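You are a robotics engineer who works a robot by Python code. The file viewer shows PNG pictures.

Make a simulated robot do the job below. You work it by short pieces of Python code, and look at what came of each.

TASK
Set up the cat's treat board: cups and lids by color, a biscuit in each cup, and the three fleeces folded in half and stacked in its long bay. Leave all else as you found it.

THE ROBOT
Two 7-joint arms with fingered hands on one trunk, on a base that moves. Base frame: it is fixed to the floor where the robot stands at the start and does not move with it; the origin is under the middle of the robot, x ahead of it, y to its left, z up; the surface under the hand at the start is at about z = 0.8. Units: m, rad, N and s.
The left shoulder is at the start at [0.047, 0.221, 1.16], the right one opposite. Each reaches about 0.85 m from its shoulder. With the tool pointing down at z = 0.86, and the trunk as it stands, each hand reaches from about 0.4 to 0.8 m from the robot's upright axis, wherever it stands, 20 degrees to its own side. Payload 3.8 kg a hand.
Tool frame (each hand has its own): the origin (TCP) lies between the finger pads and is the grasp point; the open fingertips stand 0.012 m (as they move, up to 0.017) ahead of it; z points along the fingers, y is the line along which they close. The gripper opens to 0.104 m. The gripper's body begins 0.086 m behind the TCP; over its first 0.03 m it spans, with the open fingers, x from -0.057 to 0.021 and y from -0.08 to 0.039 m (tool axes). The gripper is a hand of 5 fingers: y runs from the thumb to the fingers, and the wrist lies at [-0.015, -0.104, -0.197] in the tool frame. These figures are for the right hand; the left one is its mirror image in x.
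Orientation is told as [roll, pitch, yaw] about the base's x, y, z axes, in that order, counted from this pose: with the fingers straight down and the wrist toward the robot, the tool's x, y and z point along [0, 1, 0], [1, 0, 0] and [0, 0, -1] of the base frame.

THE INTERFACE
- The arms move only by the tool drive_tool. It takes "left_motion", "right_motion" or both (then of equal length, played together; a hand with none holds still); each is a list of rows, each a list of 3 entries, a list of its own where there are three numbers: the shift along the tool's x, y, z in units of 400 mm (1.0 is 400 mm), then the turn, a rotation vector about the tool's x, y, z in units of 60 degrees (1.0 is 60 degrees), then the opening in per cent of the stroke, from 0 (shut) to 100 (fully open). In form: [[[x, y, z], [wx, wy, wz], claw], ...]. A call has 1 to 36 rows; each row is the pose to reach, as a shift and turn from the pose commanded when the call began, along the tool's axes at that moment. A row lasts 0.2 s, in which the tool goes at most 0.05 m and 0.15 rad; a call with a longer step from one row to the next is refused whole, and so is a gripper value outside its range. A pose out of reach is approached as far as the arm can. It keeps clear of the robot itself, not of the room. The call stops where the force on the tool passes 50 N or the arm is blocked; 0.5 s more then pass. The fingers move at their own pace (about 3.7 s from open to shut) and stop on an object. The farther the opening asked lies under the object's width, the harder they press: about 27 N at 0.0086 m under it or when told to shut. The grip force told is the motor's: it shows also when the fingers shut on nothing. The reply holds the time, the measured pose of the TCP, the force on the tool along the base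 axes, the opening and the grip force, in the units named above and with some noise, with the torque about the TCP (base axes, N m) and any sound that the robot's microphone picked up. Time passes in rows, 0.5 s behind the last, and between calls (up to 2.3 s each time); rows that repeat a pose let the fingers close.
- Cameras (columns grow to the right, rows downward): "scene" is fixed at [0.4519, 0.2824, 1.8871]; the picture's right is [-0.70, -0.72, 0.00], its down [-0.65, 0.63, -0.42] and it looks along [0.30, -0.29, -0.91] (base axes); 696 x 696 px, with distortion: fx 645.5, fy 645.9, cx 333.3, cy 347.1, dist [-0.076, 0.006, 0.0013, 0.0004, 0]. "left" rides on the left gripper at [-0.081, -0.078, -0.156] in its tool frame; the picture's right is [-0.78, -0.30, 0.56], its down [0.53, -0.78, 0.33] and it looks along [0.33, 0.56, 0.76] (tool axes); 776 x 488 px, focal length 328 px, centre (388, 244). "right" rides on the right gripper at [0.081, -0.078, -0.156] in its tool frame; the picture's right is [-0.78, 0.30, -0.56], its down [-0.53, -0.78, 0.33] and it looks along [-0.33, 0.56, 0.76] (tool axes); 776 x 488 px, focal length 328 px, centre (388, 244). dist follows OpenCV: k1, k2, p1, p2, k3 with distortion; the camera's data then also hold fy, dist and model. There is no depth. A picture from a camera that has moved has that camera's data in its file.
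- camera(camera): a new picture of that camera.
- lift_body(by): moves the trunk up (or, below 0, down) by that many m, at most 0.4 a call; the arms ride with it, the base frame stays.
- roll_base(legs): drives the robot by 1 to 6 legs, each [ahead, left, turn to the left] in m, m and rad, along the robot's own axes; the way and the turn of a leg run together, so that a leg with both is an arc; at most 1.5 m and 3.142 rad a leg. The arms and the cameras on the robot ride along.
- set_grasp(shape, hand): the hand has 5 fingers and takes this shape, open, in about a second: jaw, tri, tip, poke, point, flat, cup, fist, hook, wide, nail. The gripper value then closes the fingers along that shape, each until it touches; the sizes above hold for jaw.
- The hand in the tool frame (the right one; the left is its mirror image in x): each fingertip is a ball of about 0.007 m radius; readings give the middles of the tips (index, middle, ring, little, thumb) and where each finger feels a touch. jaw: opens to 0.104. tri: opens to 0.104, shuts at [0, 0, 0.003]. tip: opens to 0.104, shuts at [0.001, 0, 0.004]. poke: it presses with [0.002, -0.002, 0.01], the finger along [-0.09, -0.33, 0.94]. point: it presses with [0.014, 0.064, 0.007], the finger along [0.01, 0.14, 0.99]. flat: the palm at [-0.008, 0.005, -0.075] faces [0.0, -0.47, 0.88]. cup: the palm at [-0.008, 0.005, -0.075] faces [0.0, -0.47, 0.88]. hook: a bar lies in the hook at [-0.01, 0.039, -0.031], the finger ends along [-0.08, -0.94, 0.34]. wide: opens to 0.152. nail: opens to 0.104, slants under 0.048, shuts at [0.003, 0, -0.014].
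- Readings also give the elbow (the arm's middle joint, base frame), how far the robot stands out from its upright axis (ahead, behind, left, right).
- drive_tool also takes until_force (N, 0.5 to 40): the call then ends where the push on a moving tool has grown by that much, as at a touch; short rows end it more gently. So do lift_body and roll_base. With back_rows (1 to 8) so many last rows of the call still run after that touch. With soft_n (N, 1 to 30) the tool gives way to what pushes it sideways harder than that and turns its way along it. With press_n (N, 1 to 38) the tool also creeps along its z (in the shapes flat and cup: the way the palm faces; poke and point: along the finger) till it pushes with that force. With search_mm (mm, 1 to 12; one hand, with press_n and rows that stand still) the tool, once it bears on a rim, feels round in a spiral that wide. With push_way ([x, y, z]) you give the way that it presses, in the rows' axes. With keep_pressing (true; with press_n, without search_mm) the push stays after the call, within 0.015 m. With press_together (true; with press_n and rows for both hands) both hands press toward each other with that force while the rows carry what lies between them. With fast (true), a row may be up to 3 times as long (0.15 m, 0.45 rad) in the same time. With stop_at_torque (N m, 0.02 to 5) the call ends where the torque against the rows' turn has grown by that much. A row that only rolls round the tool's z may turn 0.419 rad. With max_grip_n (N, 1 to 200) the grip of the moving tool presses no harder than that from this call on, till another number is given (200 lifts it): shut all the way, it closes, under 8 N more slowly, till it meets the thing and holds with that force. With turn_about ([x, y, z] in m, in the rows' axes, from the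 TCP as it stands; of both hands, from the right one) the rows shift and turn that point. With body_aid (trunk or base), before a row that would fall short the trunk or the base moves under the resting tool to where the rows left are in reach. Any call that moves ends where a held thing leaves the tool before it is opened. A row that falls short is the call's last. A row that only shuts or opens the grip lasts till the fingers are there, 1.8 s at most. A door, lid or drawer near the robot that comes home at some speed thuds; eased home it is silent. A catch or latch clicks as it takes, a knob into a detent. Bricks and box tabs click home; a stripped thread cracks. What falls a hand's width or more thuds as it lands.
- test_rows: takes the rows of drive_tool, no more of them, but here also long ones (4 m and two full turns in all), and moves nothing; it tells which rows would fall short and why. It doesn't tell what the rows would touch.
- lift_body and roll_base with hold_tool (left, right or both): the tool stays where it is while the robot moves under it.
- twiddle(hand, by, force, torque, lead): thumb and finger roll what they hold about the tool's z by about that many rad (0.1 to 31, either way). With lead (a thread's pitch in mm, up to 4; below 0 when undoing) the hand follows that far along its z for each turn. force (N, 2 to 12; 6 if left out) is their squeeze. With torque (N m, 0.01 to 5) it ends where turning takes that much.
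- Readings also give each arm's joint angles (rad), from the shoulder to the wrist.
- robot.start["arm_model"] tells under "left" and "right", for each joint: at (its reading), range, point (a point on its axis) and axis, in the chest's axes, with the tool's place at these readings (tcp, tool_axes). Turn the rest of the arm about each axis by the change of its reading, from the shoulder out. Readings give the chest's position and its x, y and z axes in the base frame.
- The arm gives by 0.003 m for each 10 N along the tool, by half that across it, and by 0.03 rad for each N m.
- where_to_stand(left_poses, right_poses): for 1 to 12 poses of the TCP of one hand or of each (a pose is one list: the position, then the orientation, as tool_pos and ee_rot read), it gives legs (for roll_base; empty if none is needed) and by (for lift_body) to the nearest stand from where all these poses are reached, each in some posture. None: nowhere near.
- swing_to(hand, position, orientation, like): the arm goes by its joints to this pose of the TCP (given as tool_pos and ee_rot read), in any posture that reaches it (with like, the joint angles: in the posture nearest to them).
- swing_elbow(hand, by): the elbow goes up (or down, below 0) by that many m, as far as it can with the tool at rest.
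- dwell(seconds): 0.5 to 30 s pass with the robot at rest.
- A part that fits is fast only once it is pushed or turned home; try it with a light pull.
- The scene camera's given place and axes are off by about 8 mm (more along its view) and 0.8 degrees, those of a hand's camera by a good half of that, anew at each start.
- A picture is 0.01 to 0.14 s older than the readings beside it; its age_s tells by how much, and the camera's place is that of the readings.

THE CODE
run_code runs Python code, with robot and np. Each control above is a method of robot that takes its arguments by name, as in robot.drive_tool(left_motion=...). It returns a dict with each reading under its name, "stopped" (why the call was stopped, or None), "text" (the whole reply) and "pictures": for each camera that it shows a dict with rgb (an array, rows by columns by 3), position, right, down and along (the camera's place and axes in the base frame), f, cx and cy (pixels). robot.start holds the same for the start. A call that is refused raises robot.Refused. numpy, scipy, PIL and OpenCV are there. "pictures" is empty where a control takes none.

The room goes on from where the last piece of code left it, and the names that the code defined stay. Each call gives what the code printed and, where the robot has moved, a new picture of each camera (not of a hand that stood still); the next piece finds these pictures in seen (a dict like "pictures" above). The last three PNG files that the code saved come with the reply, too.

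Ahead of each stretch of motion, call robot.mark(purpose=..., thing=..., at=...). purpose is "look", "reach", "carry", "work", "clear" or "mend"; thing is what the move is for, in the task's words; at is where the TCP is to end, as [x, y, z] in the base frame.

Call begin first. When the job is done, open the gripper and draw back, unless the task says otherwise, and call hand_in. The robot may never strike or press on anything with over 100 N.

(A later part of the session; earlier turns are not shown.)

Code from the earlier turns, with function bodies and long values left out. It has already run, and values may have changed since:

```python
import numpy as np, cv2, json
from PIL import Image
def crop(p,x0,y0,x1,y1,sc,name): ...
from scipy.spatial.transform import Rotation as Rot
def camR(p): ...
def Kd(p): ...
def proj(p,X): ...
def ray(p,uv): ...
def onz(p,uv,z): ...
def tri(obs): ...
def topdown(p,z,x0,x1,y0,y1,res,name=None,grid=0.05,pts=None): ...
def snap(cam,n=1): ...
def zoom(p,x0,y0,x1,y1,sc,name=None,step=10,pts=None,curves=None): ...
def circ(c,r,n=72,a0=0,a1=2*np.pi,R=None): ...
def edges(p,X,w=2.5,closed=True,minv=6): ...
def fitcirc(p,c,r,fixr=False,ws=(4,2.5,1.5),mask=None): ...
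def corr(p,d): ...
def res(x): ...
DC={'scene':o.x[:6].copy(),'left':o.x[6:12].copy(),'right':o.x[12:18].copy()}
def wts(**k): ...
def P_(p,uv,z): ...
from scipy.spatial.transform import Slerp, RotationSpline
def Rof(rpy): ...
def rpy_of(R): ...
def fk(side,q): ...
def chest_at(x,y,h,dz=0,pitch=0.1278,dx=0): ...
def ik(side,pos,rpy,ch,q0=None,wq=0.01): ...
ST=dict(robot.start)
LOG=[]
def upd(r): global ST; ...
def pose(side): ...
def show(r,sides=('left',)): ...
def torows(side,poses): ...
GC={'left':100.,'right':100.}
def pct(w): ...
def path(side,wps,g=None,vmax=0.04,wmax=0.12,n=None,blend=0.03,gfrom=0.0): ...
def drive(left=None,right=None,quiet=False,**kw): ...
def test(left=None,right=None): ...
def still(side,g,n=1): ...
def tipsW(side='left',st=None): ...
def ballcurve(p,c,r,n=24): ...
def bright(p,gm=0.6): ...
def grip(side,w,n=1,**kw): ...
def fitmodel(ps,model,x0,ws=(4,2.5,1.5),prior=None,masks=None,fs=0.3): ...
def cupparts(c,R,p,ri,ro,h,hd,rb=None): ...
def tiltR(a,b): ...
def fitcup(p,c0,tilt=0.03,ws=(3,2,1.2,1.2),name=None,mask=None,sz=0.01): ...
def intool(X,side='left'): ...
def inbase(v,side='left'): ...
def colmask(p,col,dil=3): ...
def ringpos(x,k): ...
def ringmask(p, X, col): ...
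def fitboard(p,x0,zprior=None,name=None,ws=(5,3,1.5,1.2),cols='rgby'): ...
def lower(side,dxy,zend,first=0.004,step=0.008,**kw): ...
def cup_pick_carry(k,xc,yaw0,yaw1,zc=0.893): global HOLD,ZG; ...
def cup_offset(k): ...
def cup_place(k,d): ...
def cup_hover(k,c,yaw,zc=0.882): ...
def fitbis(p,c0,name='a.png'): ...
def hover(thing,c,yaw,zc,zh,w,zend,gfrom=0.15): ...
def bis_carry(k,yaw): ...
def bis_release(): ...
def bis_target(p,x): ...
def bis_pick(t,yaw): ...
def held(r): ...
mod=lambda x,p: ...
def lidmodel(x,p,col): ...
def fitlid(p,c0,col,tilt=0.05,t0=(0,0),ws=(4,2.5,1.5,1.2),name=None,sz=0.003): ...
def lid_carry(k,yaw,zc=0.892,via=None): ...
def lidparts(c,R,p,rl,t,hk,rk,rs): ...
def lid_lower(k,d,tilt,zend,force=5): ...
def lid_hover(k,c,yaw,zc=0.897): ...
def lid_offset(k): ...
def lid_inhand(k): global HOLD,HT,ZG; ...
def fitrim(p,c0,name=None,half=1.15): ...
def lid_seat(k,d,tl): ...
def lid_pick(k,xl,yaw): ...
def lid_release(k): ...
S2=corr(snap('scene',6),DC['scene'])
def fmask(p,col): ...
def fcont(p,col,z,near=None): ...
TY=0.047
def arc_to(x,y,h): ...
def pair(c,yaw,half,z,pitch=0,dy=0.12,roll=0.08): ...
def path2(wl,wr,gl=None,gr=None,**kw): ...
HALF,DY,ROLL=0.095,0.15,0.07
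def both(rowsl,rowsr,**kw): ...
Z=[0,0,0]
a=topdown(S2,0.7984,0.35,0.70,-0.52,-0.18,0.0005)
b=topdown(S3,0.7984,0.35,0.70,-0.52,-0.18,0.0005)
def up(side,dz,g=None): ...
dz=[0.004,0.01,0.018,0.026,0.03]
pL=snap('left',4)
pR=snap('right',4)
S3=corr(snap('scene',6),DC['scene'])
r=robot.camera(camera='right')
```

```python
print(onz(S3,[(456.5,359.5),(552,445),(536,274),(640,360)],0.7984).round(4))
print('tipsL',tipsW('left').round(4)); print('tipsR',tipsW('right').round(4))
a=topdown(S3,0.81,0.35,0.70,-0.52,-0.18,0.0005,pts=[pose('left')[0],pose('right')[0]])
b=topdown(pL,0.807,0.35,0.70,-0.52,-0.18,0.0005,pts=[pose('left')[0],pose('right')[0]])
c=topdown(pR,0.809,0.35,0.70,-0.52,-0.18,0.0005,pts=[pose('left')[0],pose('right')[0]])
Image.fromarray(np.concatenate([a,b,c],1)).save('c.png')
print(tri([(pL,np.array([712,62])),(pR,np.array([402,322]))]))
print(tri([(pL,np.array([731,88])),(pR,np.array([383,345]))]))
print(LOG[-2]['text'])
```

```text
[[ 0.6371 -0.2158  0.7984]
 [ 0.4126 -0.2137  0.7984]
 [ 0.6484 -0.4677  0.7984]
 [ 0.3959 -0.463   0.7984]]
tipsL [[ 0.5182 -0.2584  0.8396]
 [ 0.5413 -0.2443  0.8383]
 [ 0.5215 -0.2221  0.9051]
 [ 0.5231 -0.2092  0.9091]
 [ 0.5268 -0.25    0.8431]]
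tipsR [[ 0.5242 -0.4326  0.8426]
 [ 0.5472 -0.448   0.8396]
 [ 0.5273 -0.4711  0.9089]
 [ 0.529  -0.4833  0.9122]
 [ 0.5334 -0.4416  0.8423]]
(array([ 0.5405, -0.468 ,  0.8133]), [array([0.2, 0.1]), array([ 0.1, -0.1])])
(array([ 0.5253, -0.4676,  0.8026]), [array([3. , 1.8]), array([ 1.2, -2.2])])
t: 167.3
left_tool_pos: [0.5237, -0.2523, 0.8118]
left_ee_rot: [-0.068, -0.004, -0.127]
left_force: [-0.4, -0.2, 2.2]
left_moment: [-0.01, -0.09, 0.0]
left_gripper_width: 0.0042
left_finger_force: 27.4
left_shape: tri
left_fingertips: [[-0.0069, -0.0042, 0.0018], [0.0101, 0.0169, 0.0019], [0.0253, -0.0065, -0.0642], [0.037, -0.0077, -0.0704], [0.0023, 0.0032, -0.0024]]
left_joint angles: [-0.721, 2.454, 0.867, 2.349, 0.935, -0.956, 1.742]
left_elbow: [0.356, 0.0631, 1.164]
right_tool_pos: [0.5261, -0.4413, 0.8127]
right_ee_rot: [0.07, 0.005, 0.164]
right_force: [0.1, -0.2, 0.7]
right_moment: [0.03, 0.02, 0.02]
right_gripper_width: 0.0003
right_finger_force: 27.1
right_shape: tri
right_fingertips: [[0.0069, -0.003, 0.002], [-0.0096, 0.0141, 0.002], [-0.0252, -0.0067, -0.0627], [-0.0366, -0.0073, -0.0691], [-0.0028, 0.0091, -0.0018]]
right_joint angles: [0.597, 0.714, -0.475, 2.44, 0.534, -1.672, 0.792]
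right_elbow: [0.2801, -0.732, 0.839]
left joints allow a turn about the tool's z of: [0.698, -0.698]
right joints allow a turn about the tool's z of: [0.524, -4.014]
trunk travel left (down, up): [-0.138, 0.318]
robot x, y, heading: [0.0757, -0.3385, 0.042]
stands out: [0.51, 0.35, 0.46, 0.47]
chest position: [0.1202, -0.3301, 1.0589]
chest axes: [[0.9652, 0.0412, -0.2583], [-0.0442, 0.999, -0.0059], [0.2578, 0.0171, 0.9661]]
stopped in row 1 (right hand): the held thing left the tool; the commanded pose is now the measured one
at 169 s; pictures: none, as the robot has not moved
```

```python
def one(side,rows,**kw):
    r=upd(robot.drive_tool(**{side+'_motion':rows},**kw)); GC[side]=rows[-1][2]; show(r,(side,)); return r
pr=pair([0.5205,-0.3465],0.018,HALF,0.817,0,DY,0.04)
robot.mark(purpose='mend',thing='cream fleece',at=[float(pr['right'][0][0]),float(pr['right'][0][1]),0.812])
g=pct(0.048)
p0,R=pose('right'); t=pr['right'][0]; R2=Rof(pr['right'][1]); sl=Slerp([0,1],Rot.from_matrix([R,R2]))
rows=[(np.r_[p0[:2]+(t[:2]-p0[:2])*min(1,(i+1)/6),p0[2]+(t[2]-p0[2])*max(0,(i-4)/5)],sl(min(1,(i+1)/6)).as_matrix(),g) for i in range(10)]
r=drive(right=rows)
r=one('right',[[Z,Z,g]]*5,press_n=8)
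p=snap('left',2); zoom(bright(p,0.8),500,0,776,200,4.5,'a.png')
r=one('right',[[Z,Z,0.0]],press_n=8); print(r['right_fingertips'])
p=snap('left',2); zoom(bright(p,0.8),500,0,776,200,4.5,'b.png')
```

```text
t 171.4 stopped: None
  right pos [0.5221, -0.4413, 0.8162] rot [0.04, 0.002, 0.169] F [-0.1, 0.0, 0.5] w 0.0479 gf 0.1 elbow [0.2839, -0.7312, 0.8409]
  # right joints allow a turn about the tool's z of: [0.349, -4.189]
t 172.8 stopped: None
  right pos [0.5225, -0.4409, 0.8127] rot [0.04, -0.006, 0.169] F [0.7, 0.0, 8.1] w 0.0483 gf 0.1 elbow [0.2812, -0.7321, 0.8411]
  # left_mean force: [-0.21, -0.19, -0.85]
  # right_mean force: [0.34, -0.37, 5.25]
  # right joints allow a turn about the tool's z of: [0.524, -4.189]
t 175.0 stopped: None
  right pos [0.5225, -0.4411, 0.8128] rot [0.044, -0.005, 0.169] F [0.8, 0.0, 8.3] w 0.0147 gf 27.2 elbow [0.2799, -0.7319, 0.8412]
  # right joints allow a turn about the tool's z of: [0.524, -4.189]
[[0.013, 0.0044, 0.0028], [-0.0094, 0.0121, 0.0004], [-0.0253, -0.0068, -0.0609], [-0.0362, -0.0073, -0.0679], [0.0043, -0.0104, -0.0003]]
at 175 s; pictures: scene, right, a.png, b.png
```

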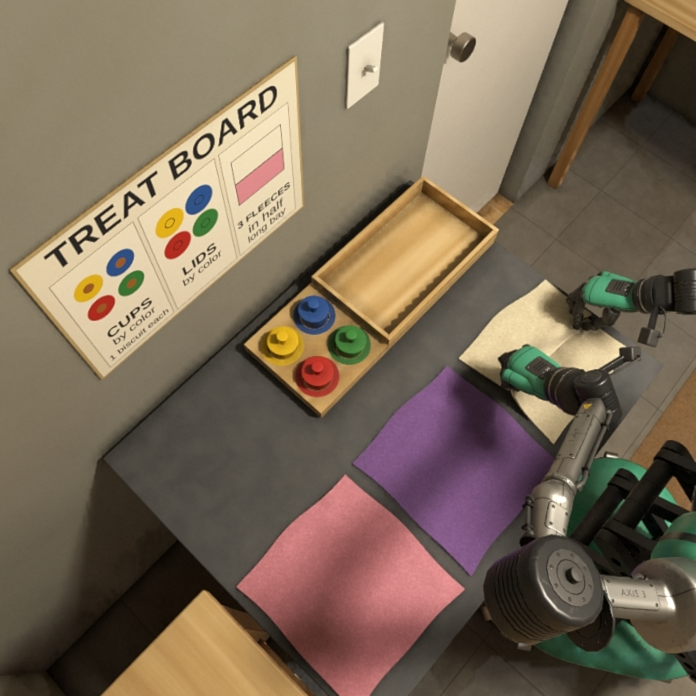

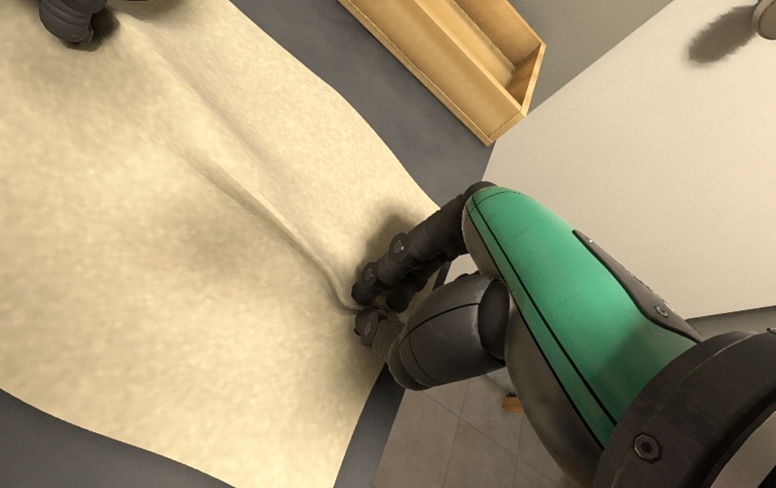

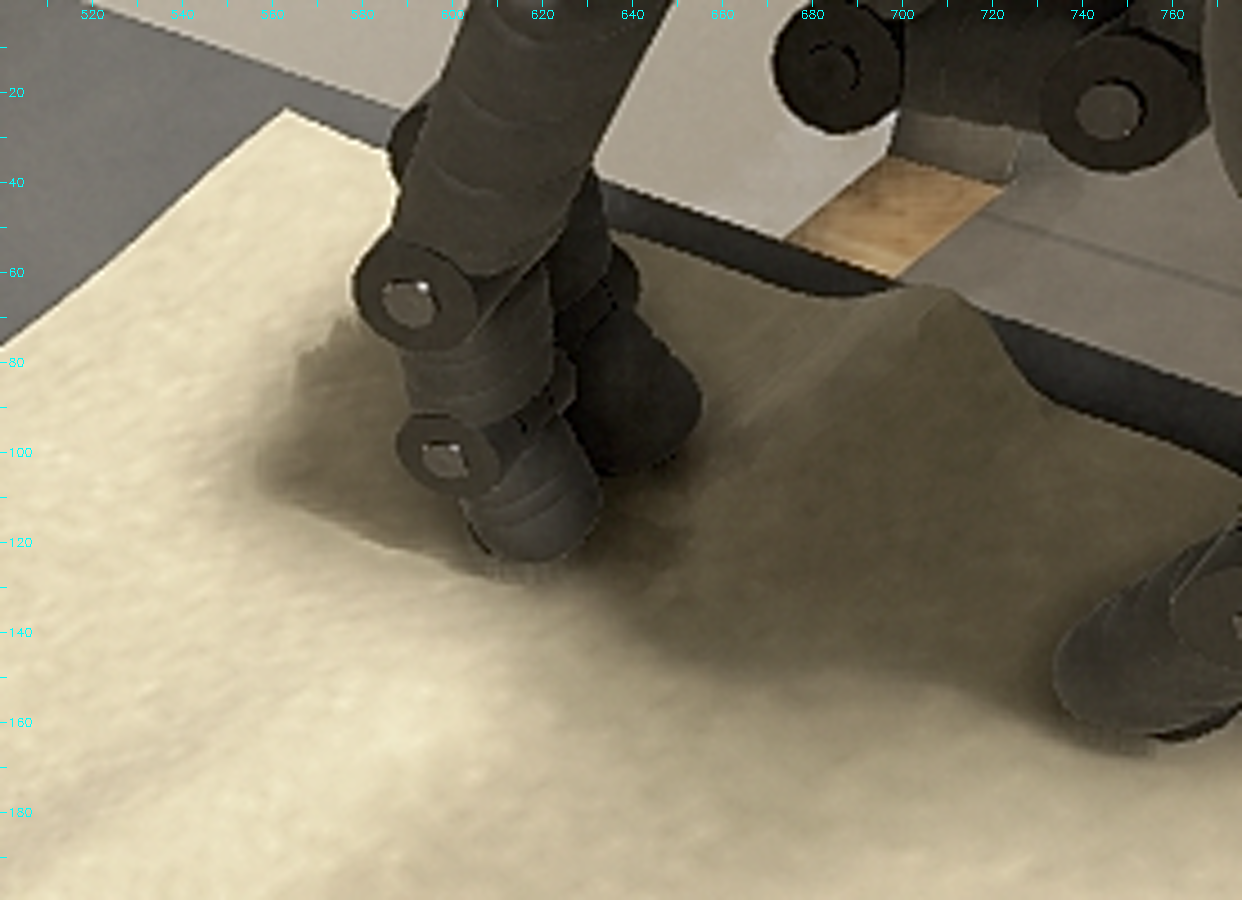

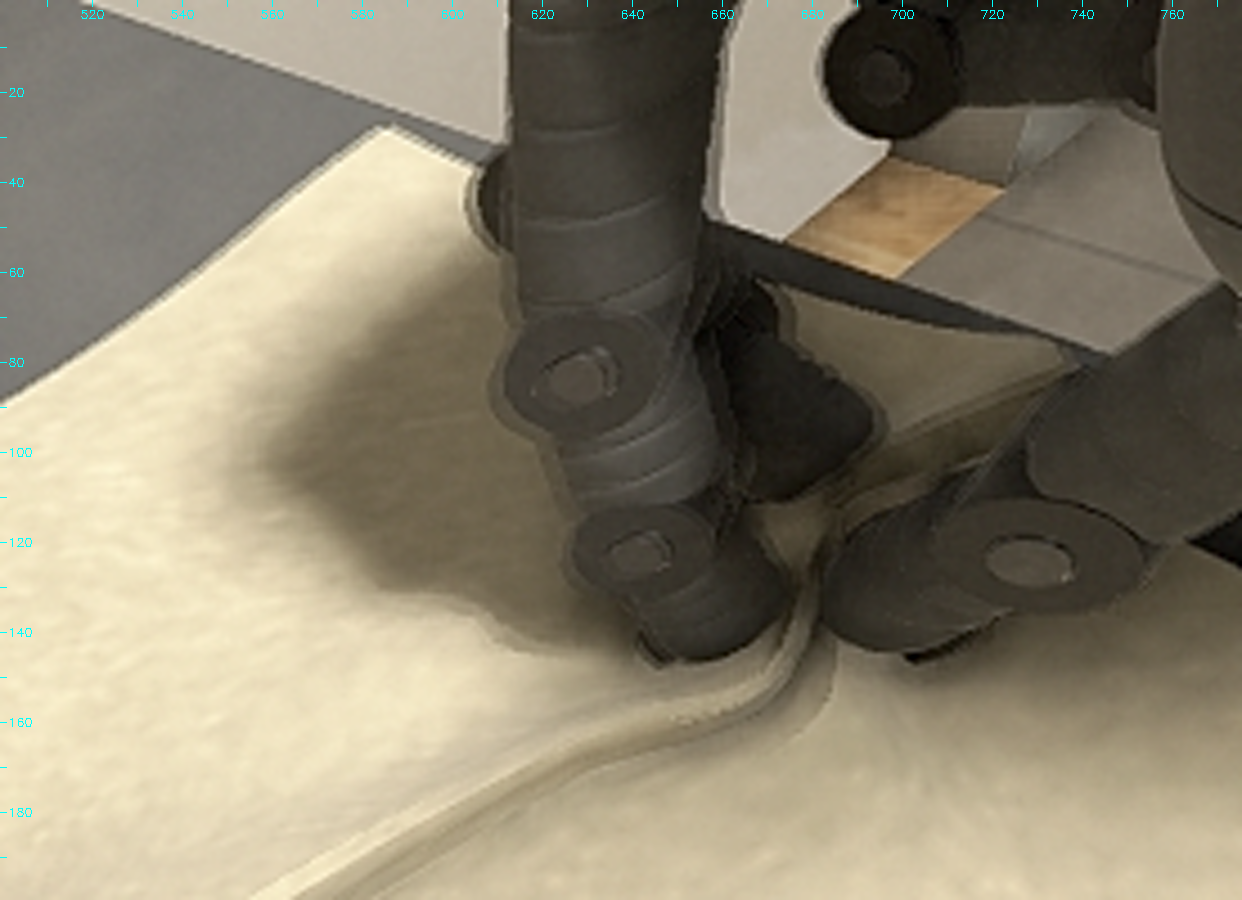

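```python
pL=snap('left',3); pR=snap('right',3); S3=corr(snap('scene',6),DC['scene'])
a=topdown(S3,0.7984,0.35,0.70,-0.52,-0.18,0.0005,pts=[pose('left')[0],pose('right')[0]])
b=topdown(pL,0.7965,0.35,0.70,-0.52,-0.18,0.0005,pts=[pose('left')[0],pose('right')[0]])
c=topdown(pR,0.7985,0.35,0.70,-0.52,-0.18,0.0005,pts=[pose('left')[0],pose('right')[0]])
Image.fromarray(np.concatenate([a,b,c],1)).save('c.png')
zoom(bright(pR,0.8),150,120,480,420,4,'b.png')
print(tipsW('right'))
```

```text
[[ 0.5246 -0.4274  0.8106]
 [ 0.536  -0.4483  0.812 ]
 [ 0.5202 -0.4698  0.8725]
 [ 0.5216 -0.481   0.879 ]
 [ 0.5115 -0.4386  0.8132]]
at 176 s; pictures: b.png
```

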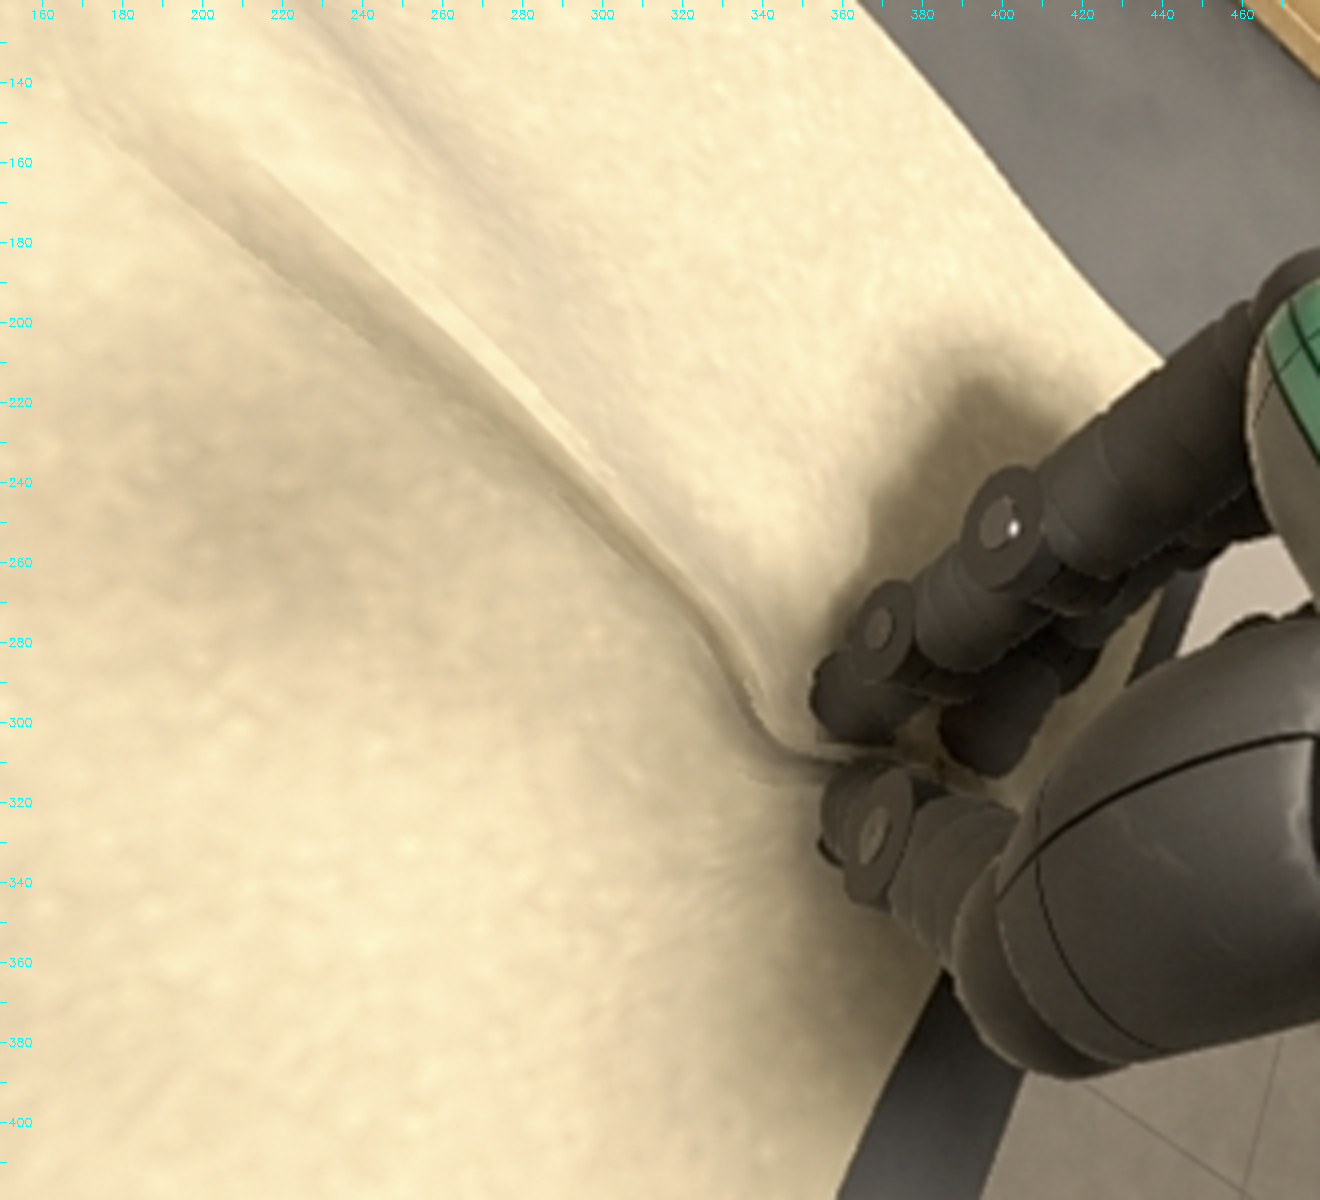

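View /workdir/runs/start0/c.png

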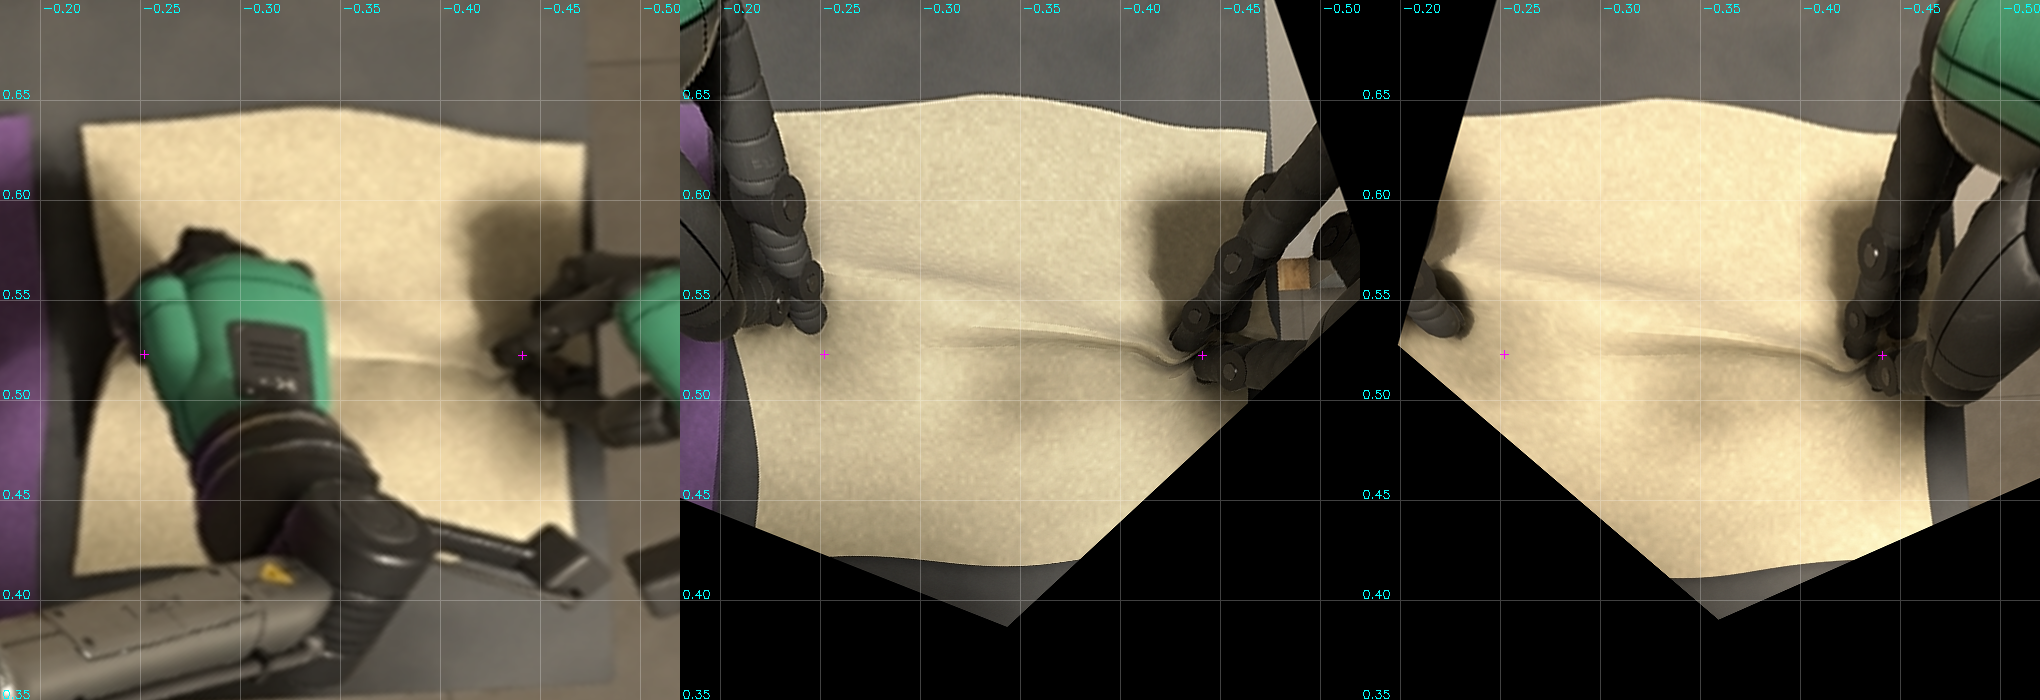

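```python
def smoothpath(W,vmax=0.025,blend=0.02,n=None):
    W=np.array(W,float); d=np.r_[0,np.cumsum(np.maximum(np.linalg.norm(np.diff(W[:,:3],axis=0),axis=1),1e-4))]
    ss=np.linspace(0,d[-1],600); Q=np.stack([np.interp(ss,d,W[:,k]) for k in range(W.shape[1])],1)
    h=int(min(blend/(d[-1]/599),250)); Qp=np.r_[2*Q[0]-Q[h:0:-1],Q,2*Q[-1]-Q[-2:-h-2:-1]]; ker=np.hanning(2*h+3)[1:-1]; ker/=ker.sum()
    Q=np.stack([np.convolve(Qp[:,k],ker,'valid') for k in range(W.shape[1])],1)
    if n is None: n=int(np.ceil(d[-1]/vmax+2))
    a=min(0.5,2.0/n); tt=np.linspace(0,1,2001); v=np.minimum(1,np.minimum(tt,1-tt)/a+0.05); u=np.cumsum(v); u=(u-u[0])/(u[-1]-u[0])
    s=np.interp(np.arange(1,n+1)/n,tt,u)*d[-1]
    return np.stack([np.interp(s,ss,Q[:,k]) for k in range(W.shape[1])],1)
OFF={'left':-0.009,'right':0.002}; HH=0.094
def carry(W,nblend=4,**kw):
    """W rows: x,y,z,yaw,pitch of the pair's middle; the start is taken from where the hands are."""
    pl_,Rl=pose('left'); pr_,Rr=pose('right'); m=(pl_+pr_)/2; e=pl_-pr_
    W=np.array(W,float); w0=np.r_[m,CUR[0],CUR[1]]; w0[0]-=(OFF['left']+OFF['right'])/2
    Q=smoothpath(np.r_[[w0],W],**kw); out={'left':[],'right':[]}
    def hp(w,s):
        p,e_=pair(w[:2],w[3],HH,w[2],w[4],DY,RL[s])[s]; return p+OFF[s]*np.array([np.cos(w[3]),np.sin(w[3]),0]),Rof(e_)
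    for s in out:
        p0,R0_=pose(s); pn,Rn=hp(w0,s); dp=p0-pn; dr=Rot.from_matrix(R0_@Rn.T).as_rotvec()
        for i,w in enumerate(Q):
            k=max(0,1-(i+1)/nblend); p,R=hp(w,s); out[s].append((p+k*dp,Rot.from_rotvec(k*dr).as_matrix()@R,GC[s]))
    return out['left'],out['right']
CUR=[0.018,0.0]; RL={'left':0.07,'right':0.045}
BY=lambda x:-0.2925+(x-0.842)*0.047
def baypath(zf=0.832,xe=0.882):
    return [[0.752,BY(0.752),0.931,TY,-0.1],[0.788,BY(0.788),0.921,TY,-0.17],[0.817,BY(0.817),0.896,TY,-0.23],[0.833,BY(0.833),0.872,TY,-0.28],[0.855,BY(0.855),zf+0.012,TY,-0.34],[xe,BY(xe),zf,TY,-0.4]]
W1=[[0.53,-0.345,0.875,0.02,0],[0.565,-0.335,0.93,0.03,0],[0.66,-0.302,0.933,TY,-0.03]]
a,b=carry(W1+baypath(),vmax=0.03); print(len(a),test(left=a,right=b))
robot.mark(purpose='carry',thing='cream fleece',at=[0.66,-0.208,0.933])
a,b=carry(W1,vmax=0.02)
r=drive(left=a,right=b); CUR=[TY,-0.03]
```

```text
18 left hand would fall short: row 15, 16, 17, 18 (row 15: joint 1, 2 at its end (1 is at the shoulder); short by 0.017 m and 0.017 rad; another posture of the arm reaches the last pose; with body_aid the robot looks for a place from which the rows are in reach)
left fingertips at the last pose, as now bent (base frame): [[0.865, -0.204, 0.828], [0.887, -0.189, 0.836], [0.842, -0.169, 0.89], [0.841, -0.156, 0.894], [0.871, -0.195, 0.834]]
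right fingertips at the last pose, as now bent (base frame): [[0.89, -0.373, 0.823], [0.898, -0.391, 0.828], [0.863, -0.413, 0.884], [0.863, -0.425, 0.889], [0.878, -0.383, 0.82]]
t 178.7 stopped: None
  left pos [0.6471, -0.2085, 0.932] rot [-0.063, -0.03, -0.103] F [-0.2, 0.2, -1.0] w 0.0038 gf 27.0 elbow [0.336, 0.0731, 1.181]
  right pos [0.6664, -0.3945, 0.9286] rot [0.033, -0.021, 0.194] F [-0.3, -0.4, 0.4] w 0.0 gf 27.3 elbow [0.4182, -0.6719, 0.9371]
  # left joints allow a turn about the tool's z of: [1.745, -0.698]
  # right joints allow a turn about the tool's z of: [2.443, -2.443]
at 179 s; pictures: scene, right, left
```

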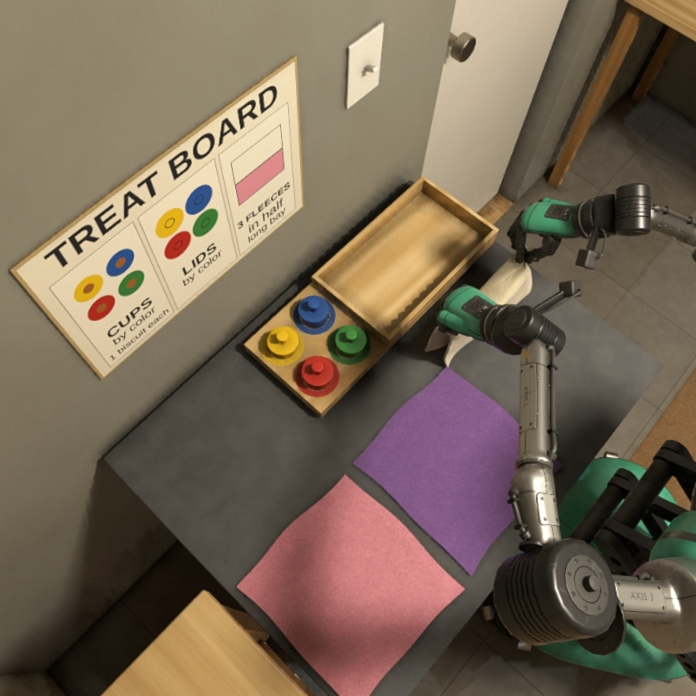

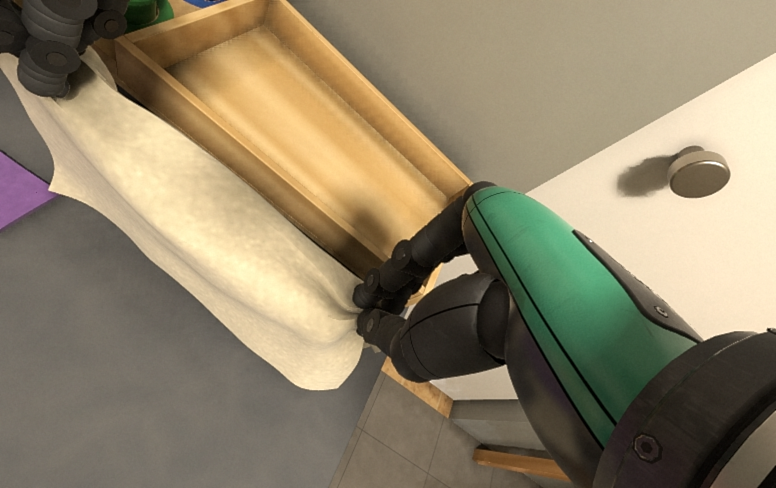

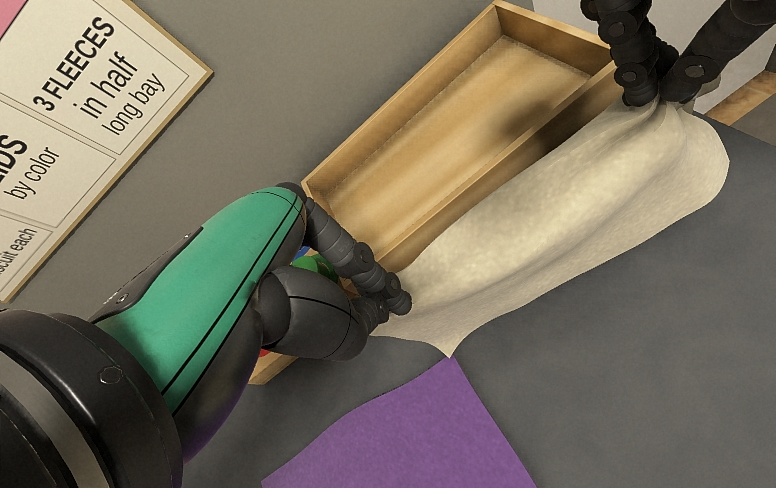

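```python
print(ST['left_joint angles'],ST['right_fingertips'],ST['left_fingertips'])
robot.mark(purpose='carry',thing='cream fleece',at=[0.873,-0.197,0.832])
r=upd(robot.swing_elbow(hand='left',by=-0.19)); show(r,('left','right')); print(r['left_joint angles'])
a,b=carry(baypath(),vmax=0.02); print(len(a),test(left=a,right=b))
pL=snap('left',3); pR=snap('right',3); S3=corr(snap('scene',6),DC['scene'])
zoom(S3,400,220,600,400,6,'a.png'); zoom(bright(pL,0.8),330,40,776,400,3,'b.png'); zoom(bright(pR,0.8),0,0,450,420,2.8,'c.png')
```

```text
[-0.628, 2.403, 1.014, 1.929, 1.428, -0.929, 1.127] [[0.01, 0.0018, 0.0046], [-0.0077, 0.0058, 0.0021], [-0.0244, -0.0043, -0.0658], [-0.0367, -0.006, -0.071], [0.0016, -0.0099, 0.0021]] [[-0.0069, -0.0042, 0.0018], [0.0101, 0.0169, 0.0019], [0.0249, -0.0054, -0.0661], [0.0376, -0.0055, -0.071], [0.0023, 0.0032, -0.0024]]
t 180.2 stopped: None
  left pos [0.6474, -0.2083, 0.9319] rot [-0.063, -0.031, -0.101] F [-0.3, 0.2, -0.7] w 0.0038 gf 27.1 elbow [0.359, 0.0931, 1.0811]
  right pos [0.6664, -0.3948, 0.9278] rot [0.033, -0.021, 0.194] F [-0.2, -0.2, 0.1] w 0.0 gf 27.1 elbow [0.418, -0.673, 0.937]
  # left hand out of reach, approached as far as the arm can: row 1
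[-1.152, 2.306, 1.62, 1.927, 1.192, -1.262, 1.028]
16 left hand would fall short: row 12, 13, 14, 15, 16 (row 12: joint 1, 2 at its end (1 is at the shoulder); short by 0.019 m and 0.035 rad; another posture of the arm reaches the last pose; with body_aid the robot looks for a place from which the rows are in reach)
left fingertips at the last pose, as now bent (base frame): [[0.864, -0.205, 0.828], [0.886, -0.19, 0.836], [0.842, -0.169, 0.891], [0.84, -0.157, 0.895], [0.87, -0.197, 0.835]]
right fingertips at the last pose, as now bent (base frame): [[0.89, -0.372, 0.83], [0.897, -0.389, 0.833], [0.865, -0.413, 0.892], [0.864, -0.425, 0.896], [0.88, -0.384, 0.827]]
at 181 s; pictures: scene, a.png, b.png, c.png
```

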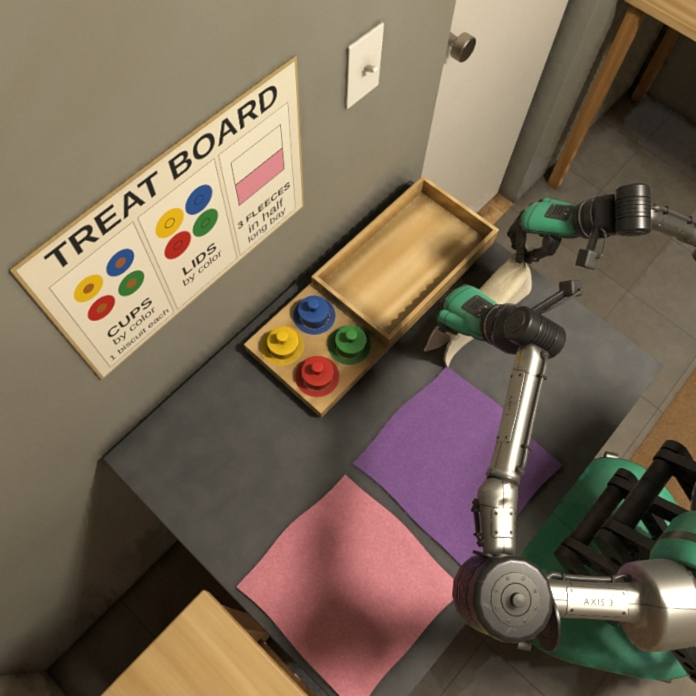

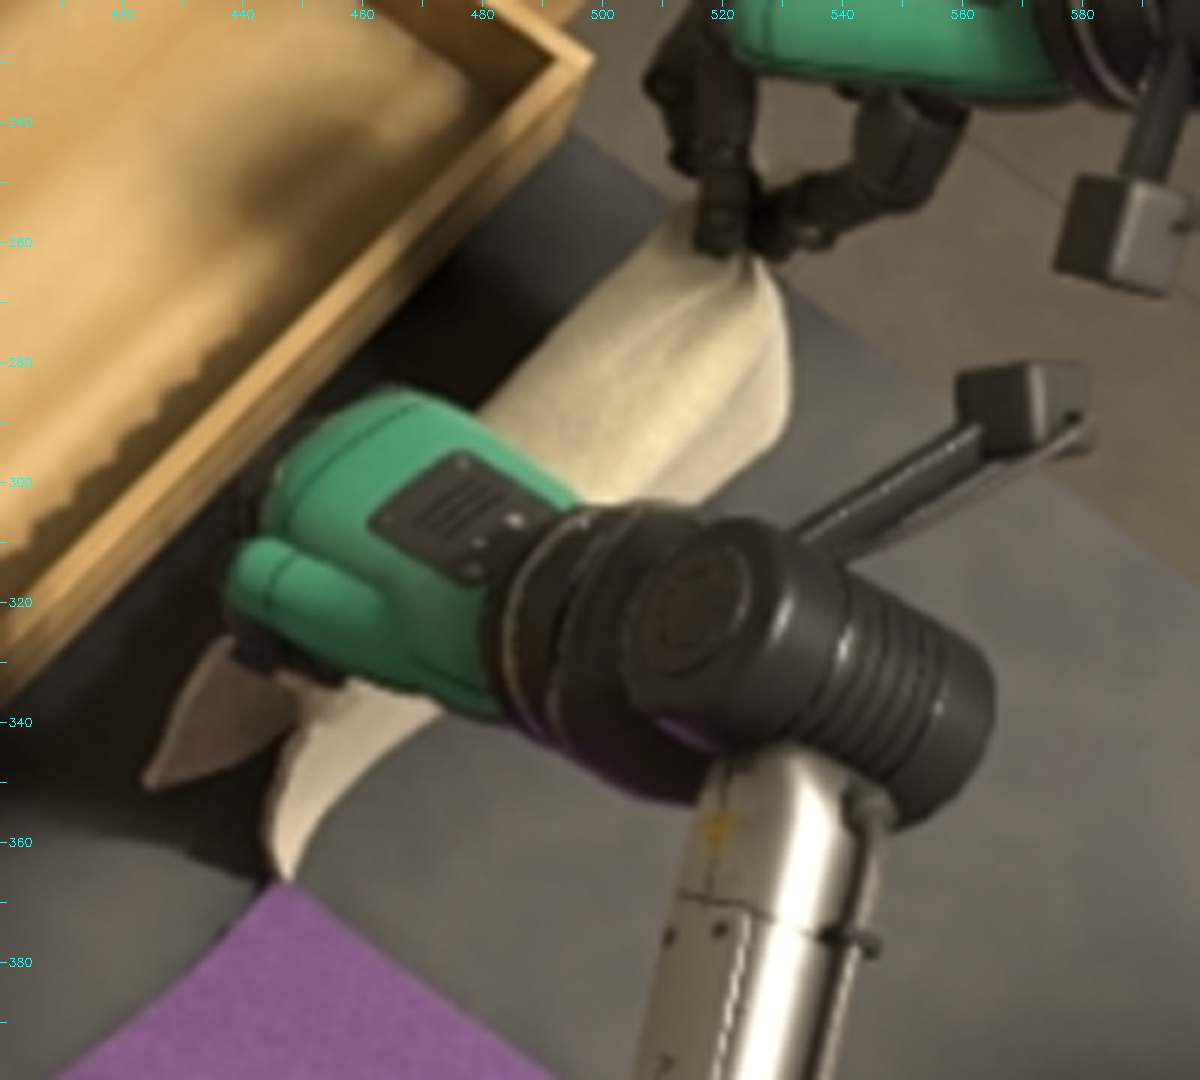

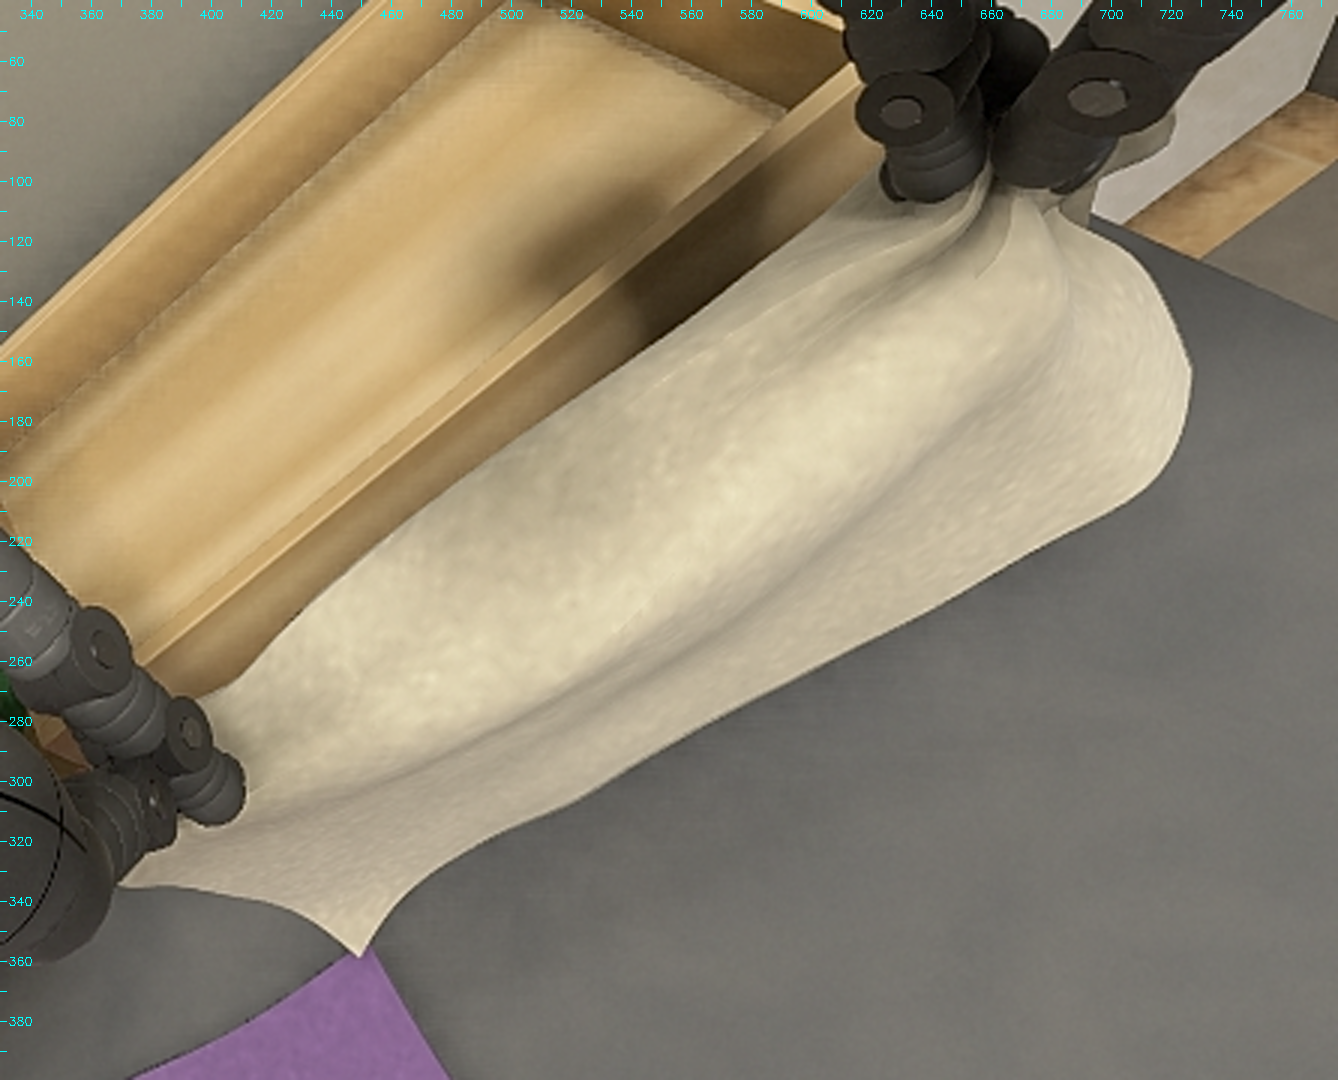

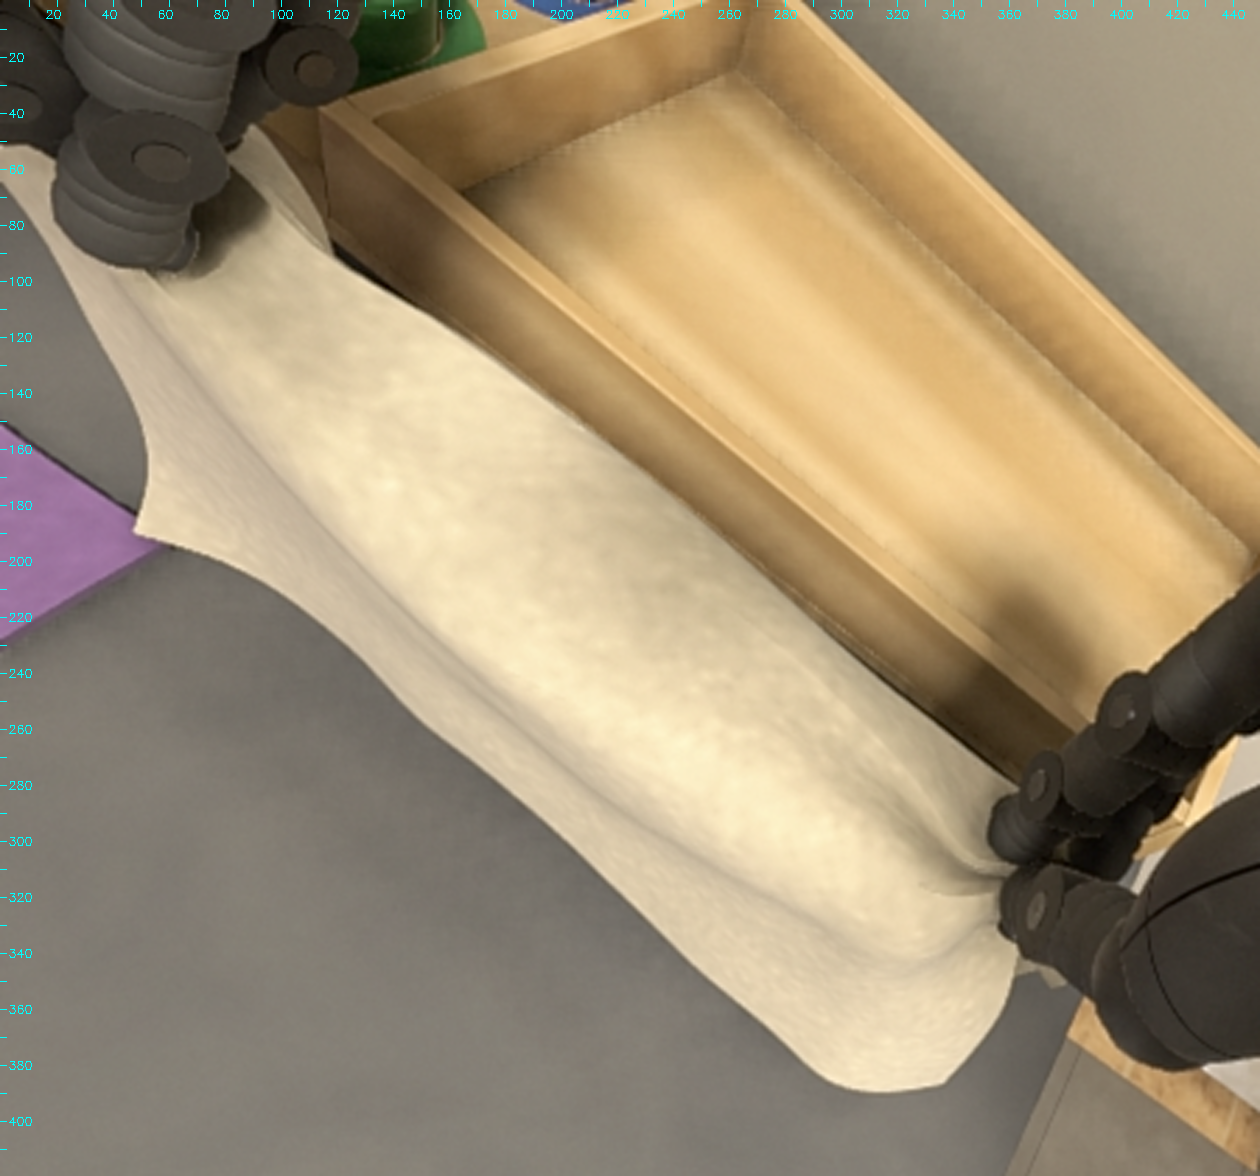

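```python
def chest_now(dx=0,dy=0,dh=0):
    c=np.array(ST['chest position']); A=np.array(ST['chest axes']).T; u,_,vt=np.linalg.svd(A); A=u@vt
    x,y,h=ST['robot x, y, heading']; Rz=Rot.from_euler('z',dh).as_matrix(); o=np.array([x,y,0])
    return o+[dx,dy,0]+Rz@(c-o),Rz@A
def follow(side,rows,ch,q0=None,wq=0.003):
    q=np.array(ST[side+'_joint angles']) if q0 is None else q0; worst=0; els=[]
    for p,R,_ in rows:
        q,e,er,el=ik(side,p,rpy_of(R),ch,q,wq); worst=max(worst,e); els.append(el)
    return q,worst,np.array(els)
q=np.array(ST['left_joint angles']); ch=chest_now(); print(ch[0]+ch[1]@fk('left',q)[0],pose('left')[0])
for d in [(0,0,0),(0.015,0,0),(0,-0.08,0),(0.015,-0.08,0),(0,0,-0.1),(0.01,0,-0.15),(0.015,-0.05,-0.1),(0.015,-0.1,-0.05),(0.015,-0.14,0)]:
    ch=chest_now(*d); ql,wl,_=follow('left',a[::2]+a[-1:],ch); qr,wr,_=follow('right',b[::2]+b[-1:],ch)
    print(d,'L',ql.round(2),round(wl,4),'R',qr.round(2),round(wr,4))
print(ST['stands out'],ST['trunk travel left (down, up)'])
```

```text
[ 0.6474 -0.2083  0.933 ] [ 0.6474 -0.2083  0.9319]
(0, 0, 0) L [-1.1   2.52  1.06  1.42  0.58 -0.44  1.47] 0.0513 R [ 1.36  0.26 -0.88  1.02  0.42 -0.8   0.52] 0.0
(0.015, 0, 0) L [-1.1   2.52  1.06  1.45  0.58 -0.47  1.47] 0.0408 R [ 1.32  0.3  -0.88  1.13  0.39 -0.84  0.56] 0.0
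(0, -0.08, 0) L [-1.1   2.52  1.    1.27  0.77 -0.35  1.27] 0.0206 R [ 1.45  0.06 -0.98  0.82  0.34 -0.77  0.66] 0.0
(0.015, -0.08, 0) L [-1.1   2.52  1.01  1.29  0.78 -0.38  1.26] 0.0092 R [ 1.41  0.11 -0.99  0.95  0.31 -0.83  0.7 ] 0.0
(0, 0, -0.1) L [-1.1   2.52  1.03  1.34  0.69 -0.5   1.41] 0.0111 R [ 1.44  0.07 -0.93  0.81  0.45 -0.72  0.47] 0.0
(0.01, 0, -0.15) L [-1.1   2.44  1.04  1.4   0.67 -0.57  1.4 ] 0.0 R [ 1.45  0.02 -0.95  0.79  0.45 -0.71  0.47] 0.0
(0.015, -0.05, -0.1) L [-1.1   2.42  1.03  1.37  0.72 -0.48  1.31] 0.0 R [ 1.45  0.01 -1.    0.83  0.37 -0.76  0.61] 0.0
(0.015, -0.1, -0.05) L [-1.1   2.43  1.01  1.29  0.84 -0.38  1.17] 0.0 R [ 1.48 -0.04 -1.03  0.77  0.32 -0.77  0.7 ] 0.0
(0.015, -0.14, 0) L [-1.1   2.47  0.98  1.19  1.04 -0.28  0.98] 0.0 R [ 1.5  -0.07 -1.05  0.72  0.29 -0.78  0.77] 0.0
[0.64, 0.35, 0.49, 0.42] [-0.138, 0.318]
at 181 s; pictures: none, as the robot has not moved
```

```python
robot.mark(purpose='carry',thing='cream fleece',at=[0.873,-0.197,0.832])
r=upd(robot.roll_base(legs=[[0.008,0.0,-0.14]],hold_tool='both')); show(r,('left','right')); print(r['left_joint angles'],r['robot x, y, heading'])
HH=0.096
a,b=carry(baypath(),vmax=0.02); print(len(a),test(left=a,right=b))
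```

```text
t 182.8 stopped: None
  left pos [0.6473, -0.2067, 0.9324] rot [-0.065, -0.024, -0.103] F [0.0, -0.3, -0.6] w 0.0038 gf 26.6 elbow [0.3779, 0.098, 1.077]
  right pos [0.6668, -0.3936, 0.9289] rot [0.037, -0.026, 0.204] F [-0.1, -0.3, 0.3] w 0.0 gf 27.2 elbow [0.402, -0.6719, 0.9409]
[-1.143, 2.082, 1.623, 2.072, 1.189, -1.311, 1.068] [0.0848, -0.3379, -0.094]
16 every row is in reach
left fingertips at the last pose, as now bent (base frame): [[0.865, -0.202, 0.828], [0.886, -0.187, 0.836], [0.842, -0.166, 0.891], [0.84, -0.154, 0.895], [0.871, -0.193, 0.835]]
right fingertips at the last pose, as now bent (base frame): [[0.89, -0.375, 0.829], [0.896, -0.392, 0.832], [0.865, -0.415, 0.892], [0.864, -0.428, 0.896], [0.88, -0.387, 0.826]]
at 183 s; pictures: scene
```

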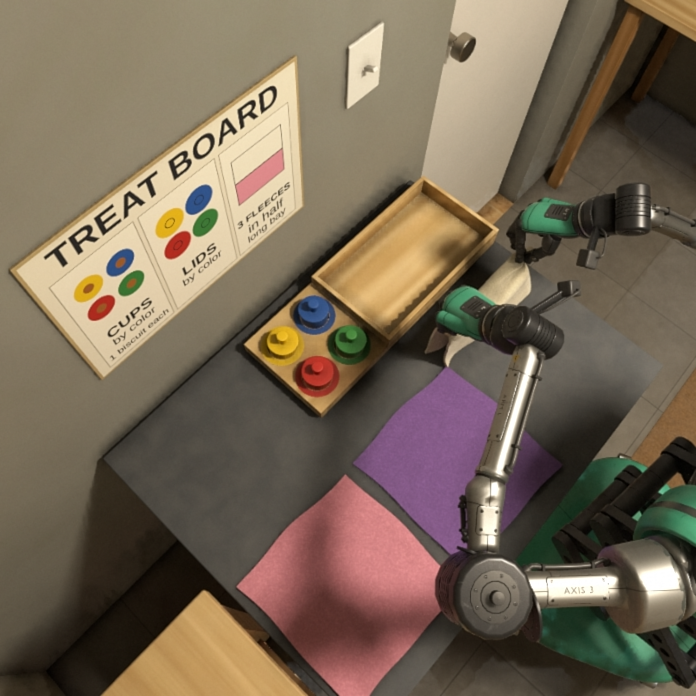

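```python
print(tri([(pL,np.array([450,358])),(pR,np.array([48,189]))]))
print(tri([(pL,np.array([727,163])),(pR,np.array([337,386]))]))
W=baypath()[:5]; W[-1][2]=0.85
a,b=carry(W,vmax=0.018)
robot.mark(purpose='carry',thing='cream fleece',at=a[-1][0].tolist())
r=drive(left=a,right=b); CUR=W[-1][3:]
```

```text
(array([ 0.6335, -0.1976,  0.8266]), [array([1.8, 1.7]), array([ 2. , -2.5])])
(array([ 0.6455, -0.4304,  0.8268]), [array([3.9, 1.5]), array([ 1. , -2.9])])
t 187.2 stopped: None
  left pos [0.8408, -0.1961, 0.8503] rot [-0.019, -0.337, -0.107] F [0.2, -0.3, -1.1] w 0.0038 gf 26.8 elbow [0.4389, 0.022, 1.0999]
  right pos [0.8612, -0.3873, 0.8498] rot [-0.01, -0.332, 0.21] F [-0.6, 1.1, 0.6] w 0.0 gf 27.4 elbow [0.423, -0.6001, 0.9442]
  # left joints allow a turn about the tool's z of: [0.349, -0.698]
  # right joints allow a turn about the tool's z of: [1.047, -0.873]
at 187 s; pictures: scene, right, left
```

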